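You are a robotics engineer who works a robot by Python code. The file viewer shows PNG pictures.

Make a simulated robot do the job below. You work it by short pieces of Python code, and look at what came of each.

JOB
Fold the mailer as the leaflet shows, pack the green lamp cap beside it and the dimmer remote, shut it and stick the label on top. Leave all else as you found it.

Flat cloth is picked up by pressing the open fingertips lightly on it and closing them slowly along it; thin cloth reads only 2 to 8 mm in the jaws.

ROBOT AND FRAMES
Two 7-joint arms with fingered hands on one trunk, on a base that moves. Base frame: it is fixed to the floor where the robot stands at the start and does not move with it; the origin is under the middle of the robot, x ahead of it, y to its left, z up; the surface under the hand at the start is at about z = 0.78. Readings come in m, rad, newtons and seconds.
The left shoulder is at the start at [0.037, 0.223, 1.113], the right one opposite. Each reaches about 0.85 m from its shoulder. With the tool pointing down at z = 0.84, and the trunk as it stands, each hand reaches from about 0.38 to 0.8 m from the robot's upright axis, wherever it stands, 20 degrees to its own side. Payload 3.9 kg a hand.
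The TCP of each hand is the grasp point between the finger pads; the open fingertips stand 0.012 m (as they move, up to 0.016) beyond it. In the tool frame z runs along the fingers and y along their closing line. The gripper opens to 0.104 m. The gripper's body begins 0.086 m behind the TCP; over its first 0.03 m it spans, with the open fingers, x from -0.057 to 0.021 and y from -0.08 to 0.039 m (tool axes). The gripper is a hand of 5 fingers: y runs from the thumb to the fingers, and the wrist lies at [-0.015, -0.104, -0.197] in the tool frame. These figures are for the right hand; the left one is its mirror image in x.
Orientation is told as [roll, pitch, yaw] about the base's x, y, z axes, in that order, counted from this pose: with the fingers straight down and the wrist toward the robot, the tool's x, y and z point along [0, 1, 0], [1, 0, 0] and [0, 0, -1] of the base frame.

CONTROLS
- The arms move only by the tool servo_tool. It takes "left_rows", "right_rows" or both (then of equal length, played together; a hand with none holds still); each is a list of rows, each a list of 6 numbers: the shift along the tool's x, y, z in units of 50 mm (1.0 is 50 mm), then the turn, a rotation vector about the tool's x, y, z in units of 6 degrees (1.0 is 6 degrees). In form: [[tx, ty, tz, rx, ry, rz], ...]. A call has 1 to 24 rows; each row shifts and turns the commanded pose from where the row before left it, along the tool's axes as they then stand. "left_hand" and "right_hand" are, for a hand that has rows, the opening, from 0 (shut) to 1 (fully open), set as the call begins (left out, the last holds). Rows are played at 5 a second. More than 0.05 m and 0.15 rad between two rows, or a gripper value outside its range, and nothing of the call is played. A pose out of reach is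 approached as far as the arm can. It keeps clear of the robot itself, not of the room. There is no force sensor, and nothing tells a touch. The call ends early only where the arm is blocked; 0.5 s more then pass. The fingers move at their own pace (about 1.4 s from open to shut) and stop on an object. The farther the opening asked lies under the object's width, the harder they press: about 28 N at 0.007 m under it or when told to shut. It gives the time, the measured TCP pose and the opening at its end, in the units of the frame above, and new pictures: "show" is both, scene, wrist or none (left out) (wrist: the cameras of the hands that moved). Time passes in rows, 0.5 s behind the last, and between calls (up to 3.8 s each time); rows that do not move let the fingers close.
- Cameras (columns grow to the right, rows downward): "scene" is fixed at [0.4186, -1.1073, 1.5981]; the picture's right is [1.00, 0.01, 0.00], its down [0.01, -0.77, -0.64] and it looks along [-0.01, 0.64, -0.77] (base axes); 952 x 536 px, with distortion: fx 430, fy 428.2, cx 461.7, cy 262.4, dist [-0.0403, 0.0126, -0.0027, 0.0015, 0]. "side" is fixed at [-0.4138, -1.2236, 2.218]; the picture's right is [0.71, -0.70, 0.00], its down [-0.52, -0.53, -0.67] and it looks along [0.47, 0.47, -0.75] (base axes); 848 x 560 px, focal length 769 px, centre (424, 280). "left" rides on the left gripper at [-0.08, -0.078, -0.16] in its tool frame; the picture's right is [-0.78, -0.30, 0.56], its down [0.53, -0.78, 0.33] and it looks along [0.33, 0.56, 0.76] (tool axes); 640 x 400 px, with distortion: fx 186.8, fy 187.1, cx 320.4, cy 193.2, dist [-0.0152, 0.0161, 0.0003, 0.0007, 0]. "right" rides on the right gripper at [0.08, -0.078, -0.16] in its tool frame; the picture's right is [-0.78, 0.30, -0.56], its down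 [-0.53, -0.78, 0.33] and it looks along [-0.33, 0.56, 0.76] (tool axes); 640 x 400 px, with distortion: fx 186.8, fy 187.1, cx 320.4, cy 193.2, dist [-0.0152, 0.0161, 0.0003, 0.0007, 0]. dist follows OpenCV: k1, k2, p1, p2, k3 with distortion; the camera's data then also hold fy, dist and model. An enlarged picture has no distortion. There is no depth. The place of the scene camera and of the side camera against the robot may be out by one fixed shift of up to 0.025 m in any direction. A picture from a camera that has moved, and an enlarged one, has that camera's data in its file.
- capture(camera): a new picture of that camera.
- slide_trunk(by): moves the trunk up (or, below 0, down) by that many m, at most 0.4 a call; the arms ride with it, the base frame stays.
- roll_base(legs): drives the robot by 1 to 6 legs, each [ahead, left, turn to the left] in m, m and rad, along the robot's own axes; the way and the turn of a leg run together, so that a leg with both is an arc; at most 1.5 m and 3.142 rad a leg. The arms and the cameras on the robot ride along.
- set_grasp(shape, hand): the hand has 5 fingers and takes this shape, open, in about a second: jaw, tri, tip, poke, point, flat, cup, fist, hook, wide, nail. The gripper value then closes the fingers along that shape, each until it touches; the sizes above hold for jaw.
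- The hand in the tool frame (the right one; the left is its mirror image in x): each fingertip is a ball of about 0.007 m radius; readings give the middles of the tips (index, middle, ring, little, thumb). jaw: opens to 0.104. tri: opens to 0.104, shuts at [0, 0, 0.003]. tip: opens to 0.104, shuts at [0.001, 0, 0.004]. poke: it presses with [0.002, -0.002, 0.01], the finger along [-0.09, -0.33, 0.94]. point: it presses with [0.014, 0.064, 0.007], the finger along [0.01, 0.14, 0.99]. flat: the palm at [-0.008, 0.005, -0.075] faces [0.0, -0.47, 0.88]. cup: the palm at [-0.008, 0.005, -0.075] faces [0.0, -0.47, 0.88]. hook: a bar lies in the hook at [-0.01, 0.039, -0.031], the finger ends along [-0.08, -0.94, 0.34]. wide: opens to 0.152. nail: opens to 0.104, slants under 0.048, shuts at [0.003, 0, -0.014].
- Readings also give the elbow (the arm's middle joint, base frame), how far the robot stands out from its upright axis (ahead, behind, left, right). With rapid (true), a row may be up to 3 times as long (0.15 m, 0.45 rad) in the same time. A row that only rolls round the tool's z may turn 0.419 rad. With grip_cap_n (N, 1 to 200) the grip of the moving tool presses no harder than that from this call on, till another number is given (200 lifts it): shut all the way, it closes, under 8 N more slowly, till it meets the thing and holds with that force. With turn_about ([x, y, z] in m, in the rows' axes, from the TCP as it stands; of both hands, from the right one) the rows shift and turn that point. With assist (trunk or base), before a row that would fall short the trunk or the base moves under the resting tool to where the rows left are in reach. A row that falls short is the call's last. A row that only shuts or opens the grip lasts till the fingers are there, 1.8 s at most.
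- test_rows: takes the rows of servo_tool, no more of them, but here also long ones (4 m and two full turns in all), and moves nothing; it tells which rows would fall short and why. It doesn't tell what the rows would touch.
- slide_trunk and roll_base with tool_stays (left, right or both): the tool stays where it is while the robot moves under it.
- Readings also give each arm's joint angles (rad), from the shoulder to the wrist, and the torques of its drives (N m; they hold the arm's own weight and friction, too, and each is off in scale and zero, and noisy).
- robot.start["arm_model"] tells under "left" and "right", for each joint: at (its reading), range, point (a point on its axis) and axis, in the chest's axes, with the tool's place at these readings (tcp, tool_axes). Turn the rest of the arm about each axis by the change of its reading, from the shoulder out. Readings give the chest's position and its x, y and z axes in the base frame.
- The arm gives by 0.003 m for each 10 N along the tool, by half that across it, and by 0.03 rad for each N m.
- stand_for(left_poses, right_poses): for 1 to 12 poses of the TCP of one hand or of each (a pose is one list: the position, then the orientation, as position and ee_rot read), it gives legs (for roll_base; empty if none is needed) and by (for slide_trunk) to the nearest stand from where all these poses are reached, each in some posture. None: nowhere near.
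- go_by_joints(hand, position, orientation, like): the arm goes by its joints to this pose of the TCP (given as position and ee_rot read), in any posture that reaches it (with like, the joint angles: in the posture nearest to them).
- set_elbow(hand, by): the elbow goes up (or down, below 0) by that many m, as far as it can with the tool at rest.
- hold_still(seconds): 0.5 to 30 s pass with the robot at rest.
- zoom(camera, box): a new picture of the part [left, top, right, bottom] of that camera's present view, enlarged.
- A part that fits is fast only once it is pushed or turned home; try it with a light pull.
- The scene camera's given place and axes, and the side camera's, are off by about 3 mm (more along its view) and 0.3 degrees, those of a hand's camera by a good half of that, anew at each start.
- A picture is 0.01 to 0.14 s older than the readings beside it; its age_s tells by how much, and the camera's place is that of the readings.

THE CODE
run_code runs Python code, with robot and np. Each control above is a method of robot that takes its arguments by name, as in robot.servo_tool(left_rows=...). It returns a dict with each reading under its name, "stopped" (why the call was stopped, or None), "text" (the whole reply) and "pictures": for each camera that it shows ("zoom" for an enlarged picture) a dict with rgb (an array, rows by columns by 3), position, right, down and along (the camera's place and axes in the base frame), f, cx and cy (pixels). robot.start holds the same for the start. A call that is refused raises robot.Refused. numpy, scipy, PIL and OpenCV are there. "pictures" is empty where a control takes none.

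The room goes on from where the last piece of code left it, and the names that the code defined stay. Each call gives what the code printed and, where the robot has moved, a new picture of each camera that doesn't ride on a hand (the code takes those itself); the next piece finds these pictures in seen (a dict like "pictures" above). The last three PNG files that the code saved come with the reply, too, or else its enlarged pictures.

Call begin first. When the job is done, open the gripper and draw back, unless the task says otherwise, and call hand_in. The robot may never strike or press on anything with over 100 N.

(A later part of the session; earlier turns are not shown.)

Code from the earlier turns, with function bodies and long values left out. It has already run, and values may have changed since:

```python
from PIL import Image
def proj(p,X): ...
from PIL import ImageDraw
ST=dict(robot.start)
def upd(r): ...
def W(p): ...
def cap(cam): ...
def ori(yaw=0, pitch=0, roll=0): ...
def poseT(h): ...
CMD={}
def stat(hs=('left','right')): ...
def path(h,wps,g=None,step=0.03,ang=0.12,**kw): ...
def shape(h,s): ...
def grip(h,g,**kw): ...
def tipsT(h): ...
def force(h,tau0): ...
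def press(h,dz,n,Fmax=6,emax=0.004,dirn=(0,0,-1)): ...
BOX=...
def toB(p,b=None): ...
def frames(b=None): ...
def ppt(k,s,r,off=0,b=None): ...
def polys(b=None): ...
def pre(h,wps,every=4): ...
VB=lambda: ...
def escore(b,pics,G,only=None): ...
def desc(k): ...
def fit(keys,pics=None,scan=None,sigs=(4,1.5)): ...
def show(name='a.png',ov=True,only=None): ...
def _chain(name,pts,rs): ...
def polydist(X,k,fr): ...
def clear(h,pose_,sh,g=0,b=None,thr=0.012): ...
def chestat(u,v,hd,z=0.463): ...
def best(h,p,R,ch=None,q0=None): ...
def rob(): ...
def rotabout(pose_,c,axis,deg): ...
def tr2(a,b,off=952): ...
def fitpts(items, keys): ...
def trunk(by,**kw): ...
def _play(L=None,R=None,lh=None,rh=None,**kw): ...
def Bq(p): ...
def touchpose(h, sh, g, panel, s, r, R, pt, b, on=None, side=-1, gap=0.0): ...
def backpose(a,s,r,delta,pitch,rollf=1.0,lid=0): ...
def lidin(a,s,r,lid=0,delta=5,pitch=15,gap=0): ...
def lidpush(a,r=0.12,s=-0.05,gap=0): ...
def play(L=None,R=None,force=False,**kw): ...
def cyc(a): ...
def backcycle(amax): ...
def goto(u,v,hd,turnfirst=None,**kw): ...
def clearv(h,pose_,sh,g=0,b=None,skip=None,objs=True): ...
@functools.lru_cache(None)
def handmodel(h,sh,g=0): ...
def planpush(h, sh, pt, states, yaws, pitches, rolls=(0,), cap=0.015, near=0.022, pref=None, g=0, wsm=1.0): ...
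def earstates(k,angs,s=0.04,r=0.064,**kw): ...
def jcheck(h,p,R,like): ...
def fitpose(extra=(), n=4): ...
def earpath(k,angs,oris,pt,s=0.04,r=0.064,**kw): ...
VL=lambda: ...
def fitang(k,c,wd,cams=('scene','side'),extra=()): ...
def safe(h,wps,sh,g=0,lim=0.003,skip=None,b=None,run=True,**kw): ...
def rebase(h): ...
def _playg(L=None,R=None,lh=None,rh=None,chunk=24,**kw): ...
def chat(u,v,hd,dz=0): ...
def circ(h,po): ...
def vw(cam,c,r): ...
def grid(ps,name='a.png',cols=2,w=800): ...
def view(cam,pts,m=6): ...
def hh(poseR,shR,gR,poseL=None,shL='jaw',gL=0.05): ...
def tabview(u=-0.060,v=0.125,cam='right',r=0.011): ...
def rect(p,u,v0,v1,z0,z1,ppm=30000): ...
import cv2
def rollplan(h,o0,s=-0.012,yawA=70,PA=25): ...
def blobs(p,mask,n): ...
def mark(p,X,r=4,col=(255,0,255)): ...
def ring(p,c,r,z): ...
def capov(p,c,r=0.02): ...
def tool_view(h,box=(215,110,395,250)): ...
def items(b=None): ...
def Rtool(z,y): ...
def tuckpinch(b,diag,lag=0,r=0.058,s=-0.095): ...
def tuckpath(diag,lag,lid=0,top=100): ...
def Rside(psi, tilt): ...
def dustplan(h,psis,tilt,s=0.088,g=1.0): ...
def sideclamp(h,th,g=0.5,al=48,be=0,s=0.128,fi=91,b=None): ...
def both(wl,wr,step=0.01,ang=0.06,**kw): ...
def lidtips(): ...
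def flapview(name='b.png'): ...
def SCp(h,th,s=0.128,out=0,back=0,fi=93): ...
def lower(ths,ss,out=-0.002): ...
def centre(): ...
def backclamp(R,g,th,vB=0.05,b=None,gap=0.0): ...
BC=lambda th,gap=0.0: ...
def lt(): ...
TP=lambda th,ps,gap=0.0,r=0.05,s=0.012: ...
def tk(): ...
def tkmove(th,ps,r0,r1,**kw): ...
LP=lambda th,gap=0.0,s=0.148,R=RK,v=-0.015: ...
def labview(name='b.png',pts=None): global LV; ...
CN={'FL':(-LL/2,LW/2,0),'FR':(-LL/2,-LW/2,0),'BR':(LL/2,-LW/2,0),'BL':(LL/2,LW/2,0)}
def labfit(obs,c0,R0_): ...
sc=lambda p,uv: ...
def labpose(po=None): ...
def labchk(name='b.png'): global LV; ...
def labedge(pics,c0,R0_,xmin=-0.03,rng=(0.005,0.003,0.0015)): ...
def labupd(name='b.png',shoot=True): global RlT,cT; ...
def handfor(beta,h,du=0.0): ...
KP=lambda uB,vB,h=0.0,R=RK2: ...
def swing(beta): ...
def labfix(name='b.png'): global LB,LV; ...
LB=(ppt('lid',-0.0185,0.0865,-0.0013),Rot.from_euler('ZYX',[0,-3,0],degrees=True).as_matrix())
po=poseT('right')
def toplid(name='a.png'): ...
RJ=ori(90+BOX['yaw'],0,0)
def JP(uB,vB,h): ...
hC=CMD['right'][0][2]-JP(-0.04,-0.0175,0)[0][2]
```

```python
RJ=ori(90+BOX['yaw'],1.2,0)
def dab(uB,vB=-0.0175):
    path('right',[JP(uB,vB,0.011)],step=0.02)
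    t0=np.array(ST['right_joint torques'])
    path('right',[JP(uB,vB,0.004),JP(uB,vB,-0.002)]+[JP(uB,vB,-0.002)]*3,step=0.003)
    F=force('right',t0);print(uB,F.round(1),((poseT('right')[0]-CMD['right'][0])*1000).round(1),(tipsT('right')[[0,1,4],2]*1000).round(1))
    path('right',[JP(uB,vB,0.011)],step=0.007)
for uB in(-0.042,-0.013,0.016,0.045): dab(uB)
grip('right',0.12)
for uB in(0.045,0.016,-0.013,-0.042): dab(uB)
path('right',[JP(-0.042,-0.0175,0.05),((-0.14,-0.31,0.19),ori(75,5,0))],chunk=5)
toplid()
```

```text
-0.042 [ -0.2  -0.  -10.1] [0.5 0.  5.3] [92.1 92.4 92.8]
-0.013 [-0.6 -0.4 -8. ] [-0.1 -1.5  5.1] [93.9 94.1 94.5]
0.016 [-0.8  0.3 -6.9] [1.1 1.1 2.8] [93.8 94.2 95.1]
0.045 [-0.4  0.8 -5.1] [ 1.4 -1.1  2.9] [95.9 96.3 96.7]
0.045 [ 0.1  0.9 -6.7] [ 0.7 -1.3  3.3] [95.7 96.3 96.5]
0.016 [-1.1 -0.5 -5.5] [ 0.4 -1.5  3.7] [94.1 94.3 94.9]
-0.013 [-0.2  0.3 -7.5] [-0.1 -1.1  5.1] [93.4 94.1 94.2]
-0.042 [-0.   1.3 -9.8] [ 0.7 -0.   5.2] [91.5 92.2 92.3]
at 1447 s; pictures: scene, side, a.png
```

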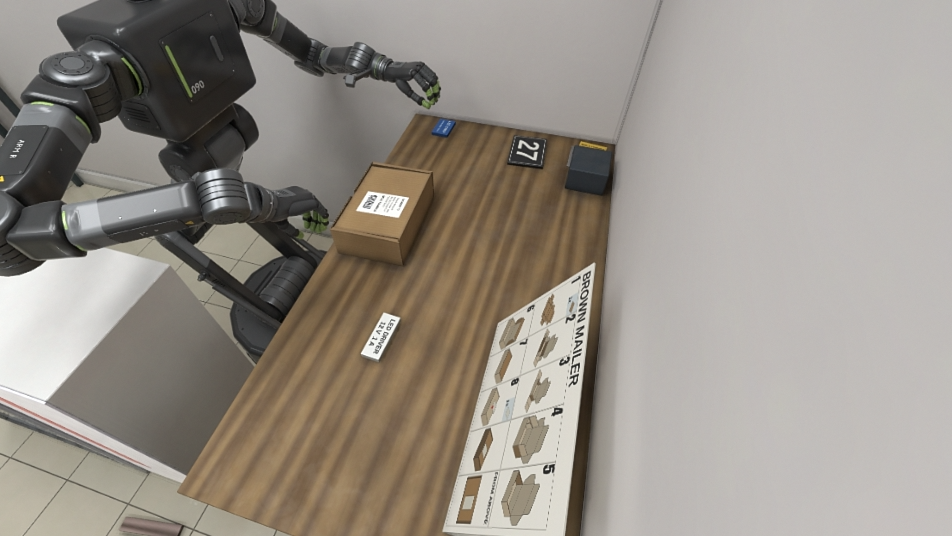

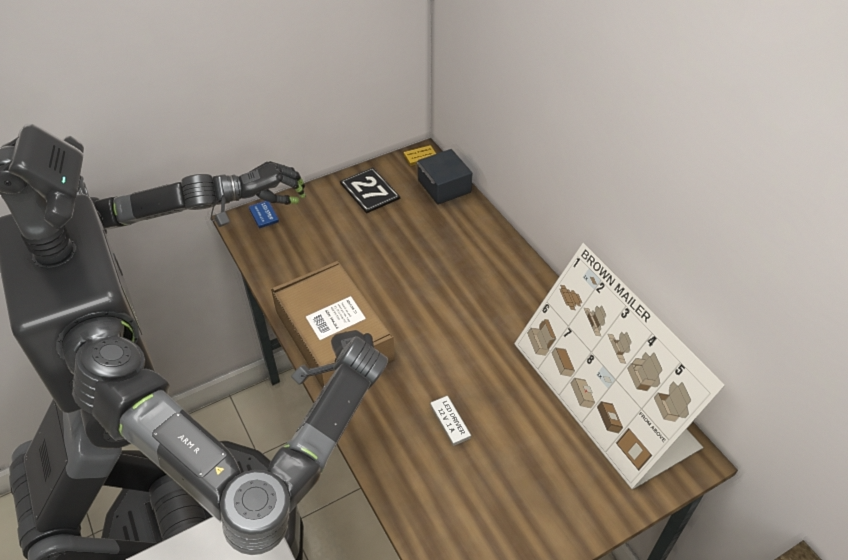

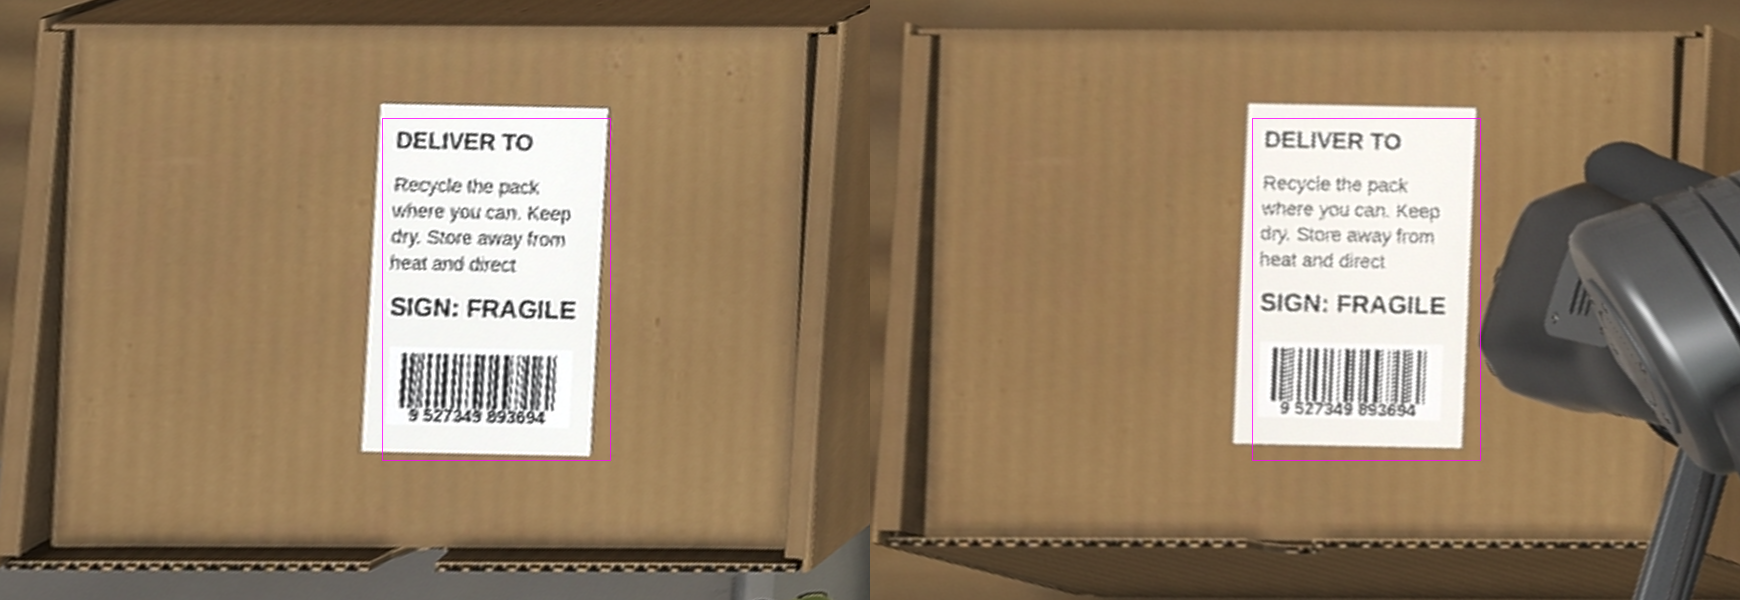

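```python
grip('right',0.35)
path('right',[JP(0.0,-0.0175,0.05)],chunk=5)
def dab2(uB,dep,vB=-0.0175):
    path('right',[JP(uB,vB,0.011)],step=0.02)
    t0=np.array(ST['right_joint torques'])
    path('right',[JP(uB,vB,0.004),JP(uB,vB,dep)]+[JP(uB,vB,dep)]*7,step=0.003)
    F=force('right',t0);print(uB,F.round(1),((poseT('right')[0]-CMD['right'][0])*1000).round(1),(tipsT('right')[[0,1,4],2]*1000).round(1))
    return t0
for uB,dep in((0.043,-0.008),(0.003,-0.007)):
    dab2(uB,dep);path('right',[JP(uB,-0.0175,0.011)],step=0.007)
t0=dab2(0.04,-0.003)
path('right',[JP(-0.038,-0.0175,0.0)],step=0.006);print(force('right',t0).round(1),np.round([toB(t) for t in tipsT('right')],3)[[0,4]])
path('right',[JP(-0.038,-0.0175,0.012)],step=0.006)
path('right',[JP(-0.042,-0.0175,0.05),((-0.17,-0.34,0.2),ori(70,10,0))],chunk=5)
toplid()
```

```text
0.043 [  0.    6.  -12.9] [ 0.5 -3.2  7.3] [94.5 95.5 95.7]
0.003 [ -1.4  -0.7 -12.9] [ 0.7 -0.5  9.5] [94.8 95.  94.3]
0.04 [-0.3  1.1 -5.6] [ 0.5 -0.7  3.8] [95.8 95.1 96.1]
[-2.5  0.2 -7.8] [[-0.043  0.007  0.09 ]
 [-0.039 -0.045  0.09 ]]
at 1474 s; pictures: scene, side, a.png
```

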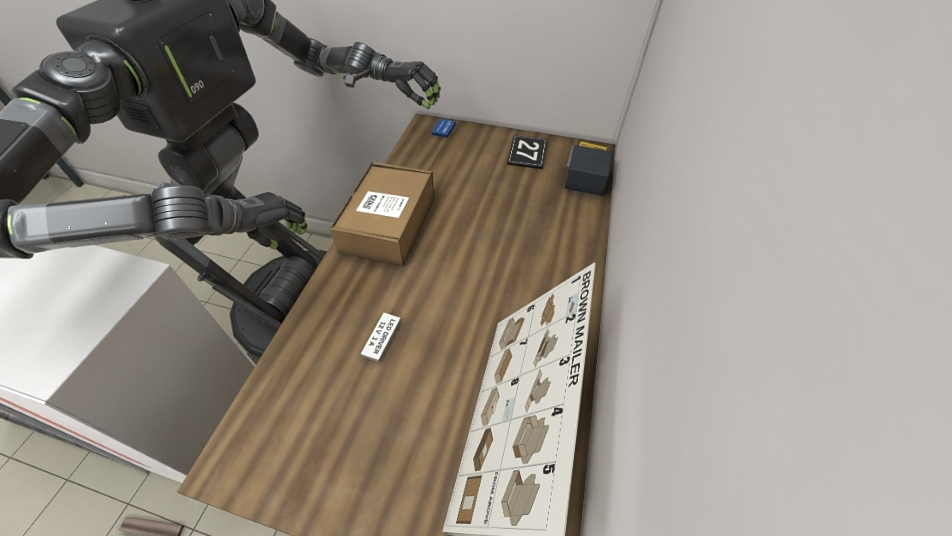

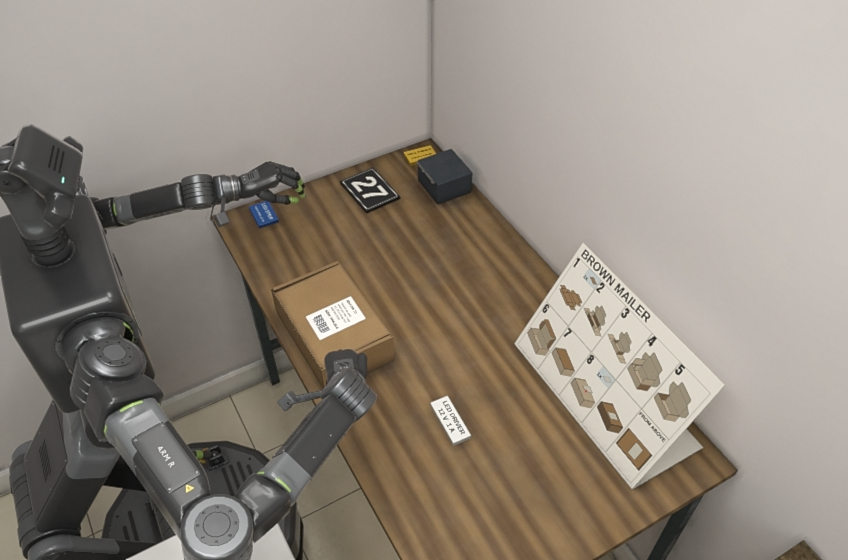

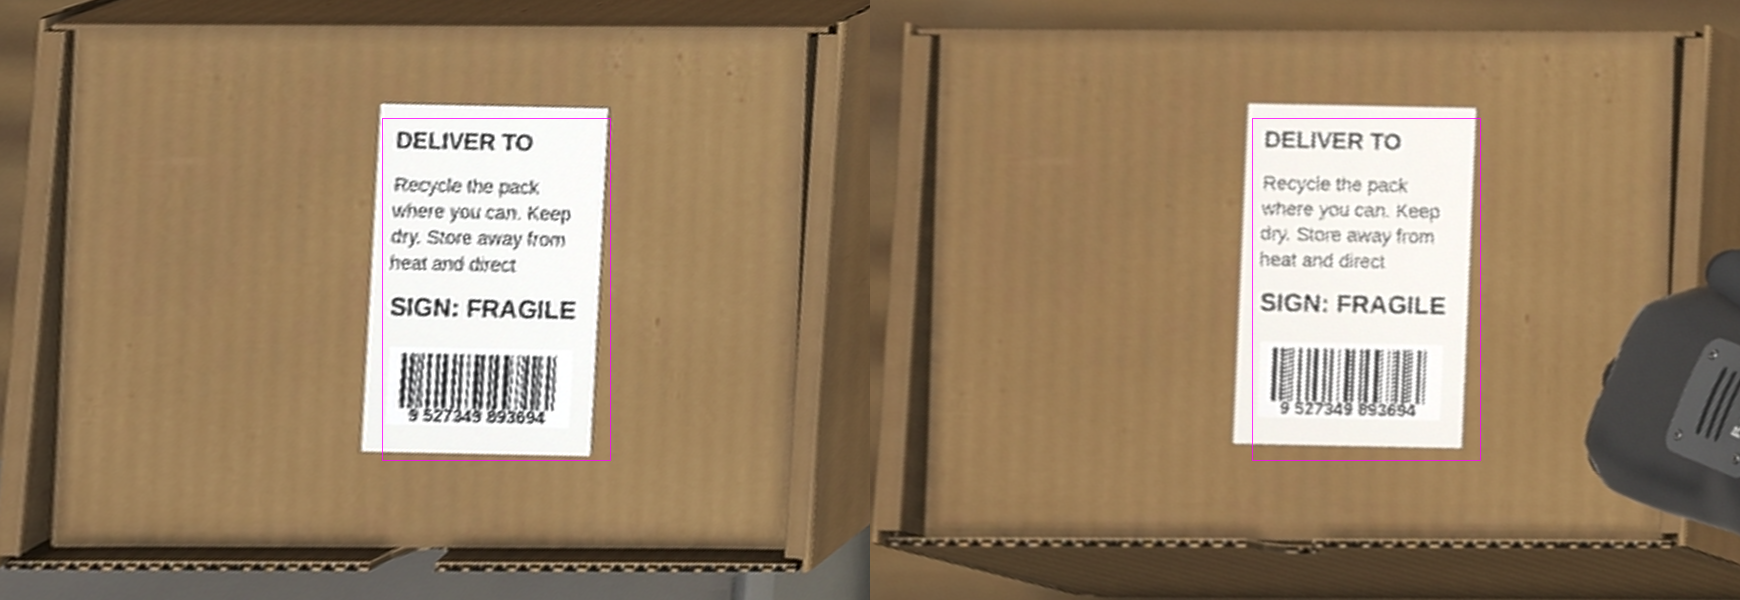

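```python
play(L=[CMD['left']],R=[CMD['right']],lh=1.0,rh=1.0,grip_cap_n=200)
goto(-0.68,-0.05,-3)
upd(robot.hold_still(seconds=15));stat()
n1,n2=cap('scene'),cap('side')
s0=robot.start['pictures']
A=np.hstack([s0['scene']['rgb'][80:536,300:720],n1['rgb'][80:536,300:720]]);B_=np.hstack([s0['side']['rgb'][104:560,190:750],n2['rgb'][104:560,190:750]])
Image.fromarray(np.hstack([A,B_]).astype(np.uint8)).save('a.png')
grid([vw('scene',(0,0,0.04),0.2),vw('side',(0,0,0.04),0.2)],'b.png',2,850)
for nm,(c,bx) in {'plate':('scene',(505,133,550,170)),'disp':('scene',(566,168,612,196)),'fix':('side',(402,143,438,160)),'driver':('scene',(358,310,404,364)),'strip':('side',(247,199,282,229)),'leaflet':('side',(520,245,720,480))}.items():
    a=cv2.cvtColor(s0[c]['rgb'][bx[1]:bx[3],bx[0]:bx[2]].astype(np.uint8),cv2.COLOR_RGB2GRAY);I=cv2.cvtColor((n1 if c=='scene' else n2)['rgb'].astype(np.uint8),cv2.COLOR_RGB2GRAY)
    m=cv2.matchTemplate(I[bx[1]-10:bx[3]+10,bx[0]-10:bx[2]+10],a,cv2.TM_CCOEFF_NORMED);j=np.unravel_index(m.argmax(),m.shape);print(nm,'shift px',j[1]-10,j[0]-10,round(float(m.max()),2))
```

```text
None robot at [-0.6749 -0.0488] -3.0
l p[-0.1768  0.2048  0.2198] o[-9.7 45.  -0.1] w0.1028 el[-0.64  0.37  0.18] q[-0.06  0.66 -0.03  2.2   0.19 -0.62  0.5 ] err[ 1.5  1.6 -0.2] 0.0deg
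r p[-0.3178 -0.3187  0.2001] o[69.9 10.1 -0.3] w0.0978 el[-0.62 -0.59  0.41] q[ 1.11  1.38 -1.26  2.    2.06 -0.87 -0.93] err[ 2.1 -0.4  0.3] 0.0deg
plate shift px 0 0 0.99
disp shift px 0 0 0.86
fix shift px 0 0 0.91
driver shift px 0 0 1.0
strip shift px 0 0 0.81
leaflet shift px 0 0 1.0
at 1499 s; pictures: scene, side, a.png, b.png
```

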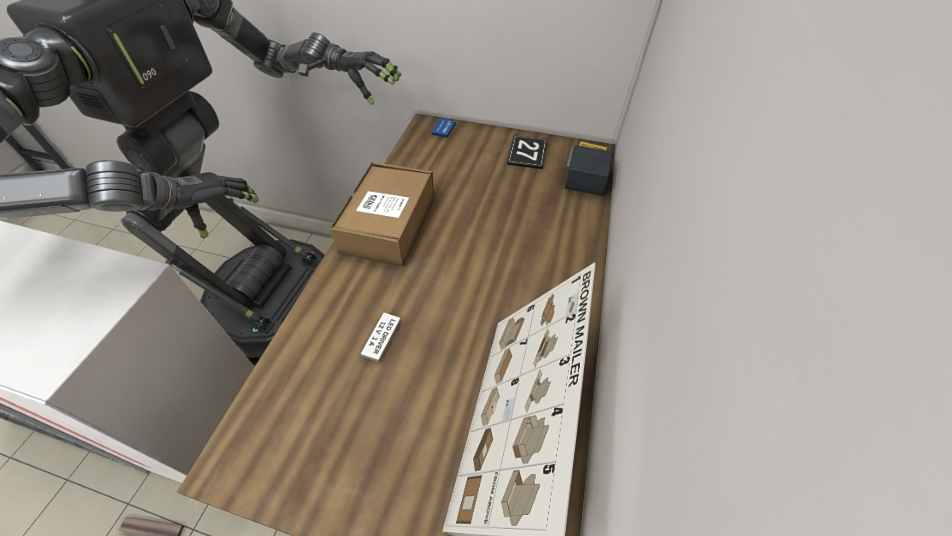

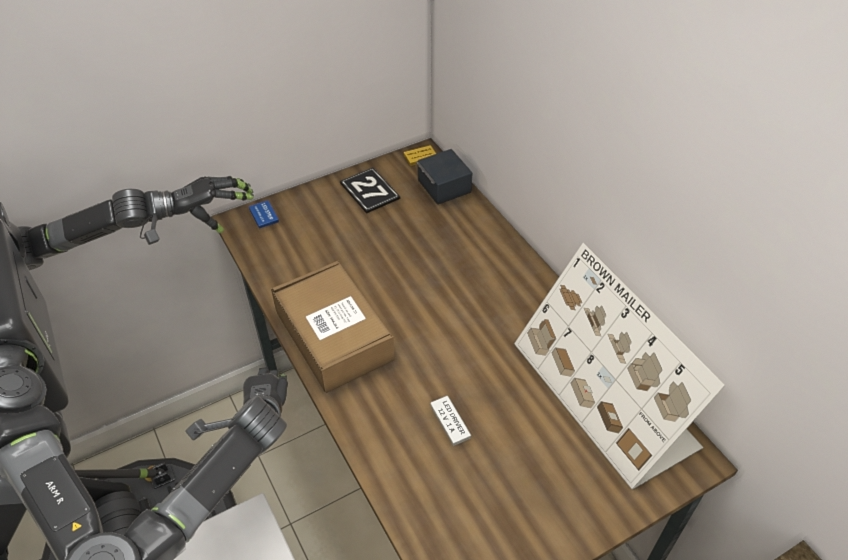

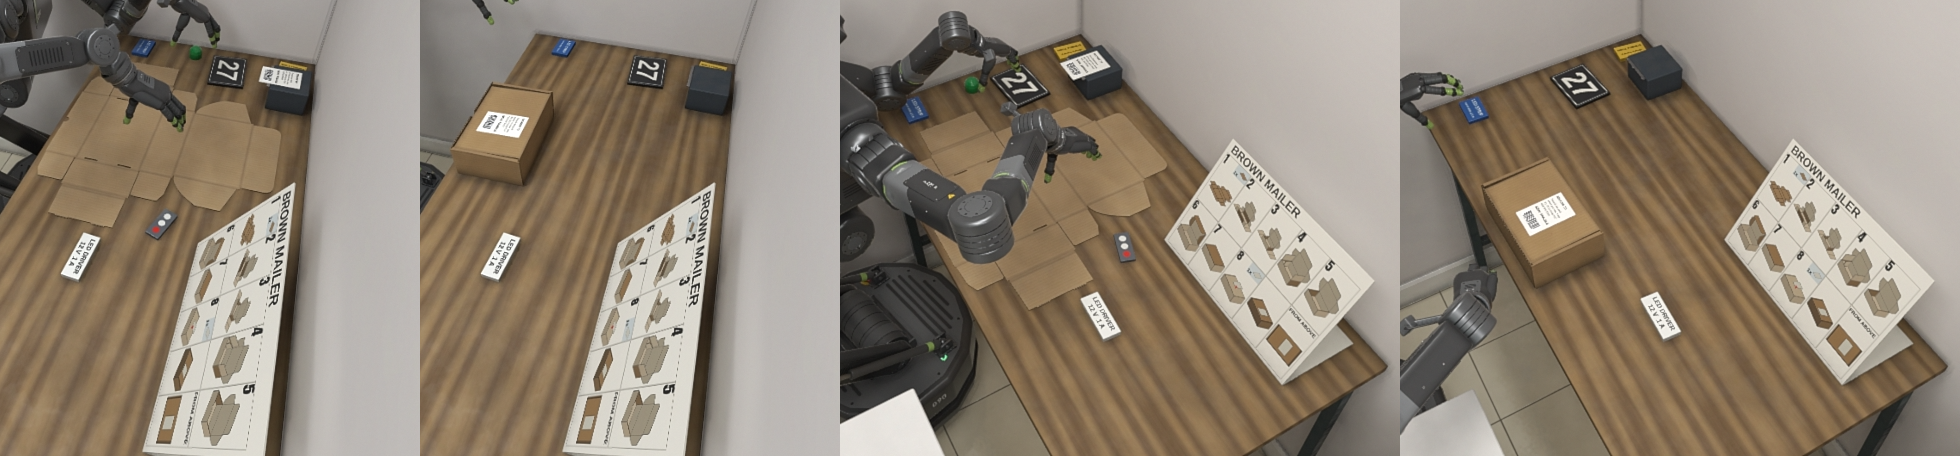

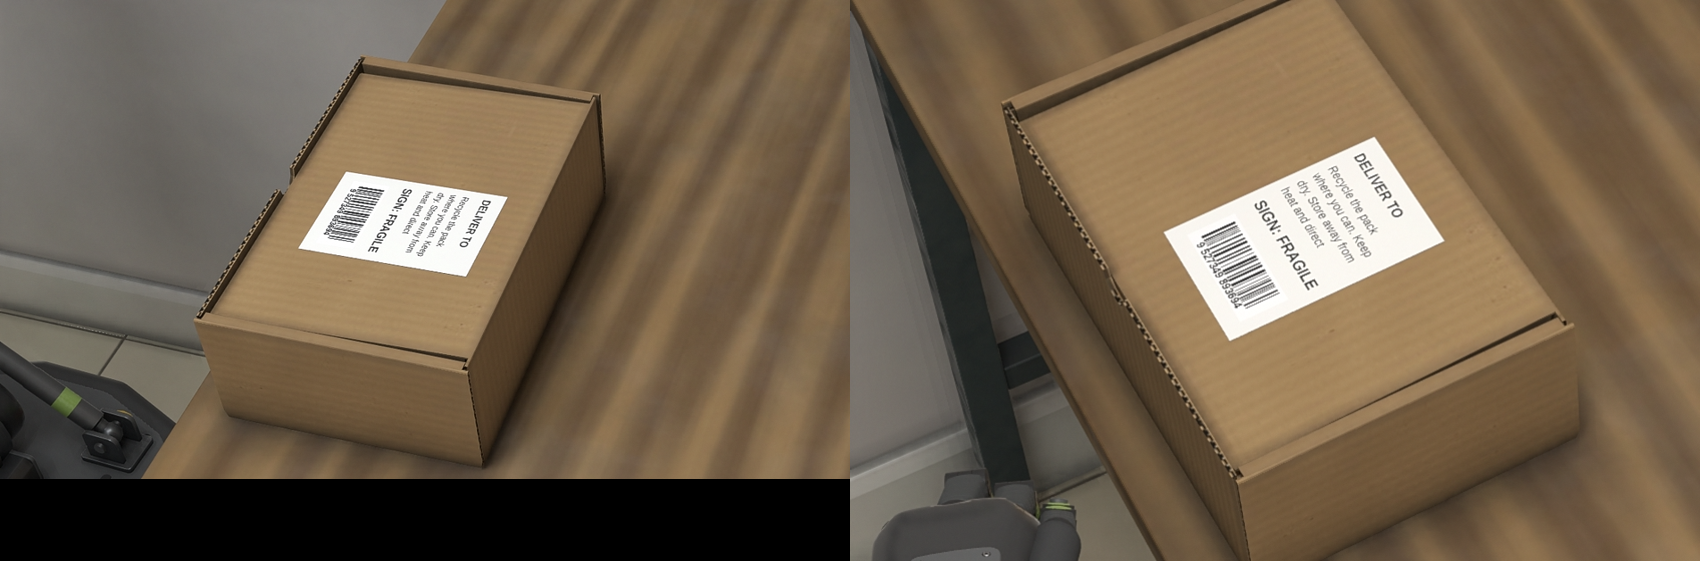

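Request:
hand_in()

```text
Handed in.
```

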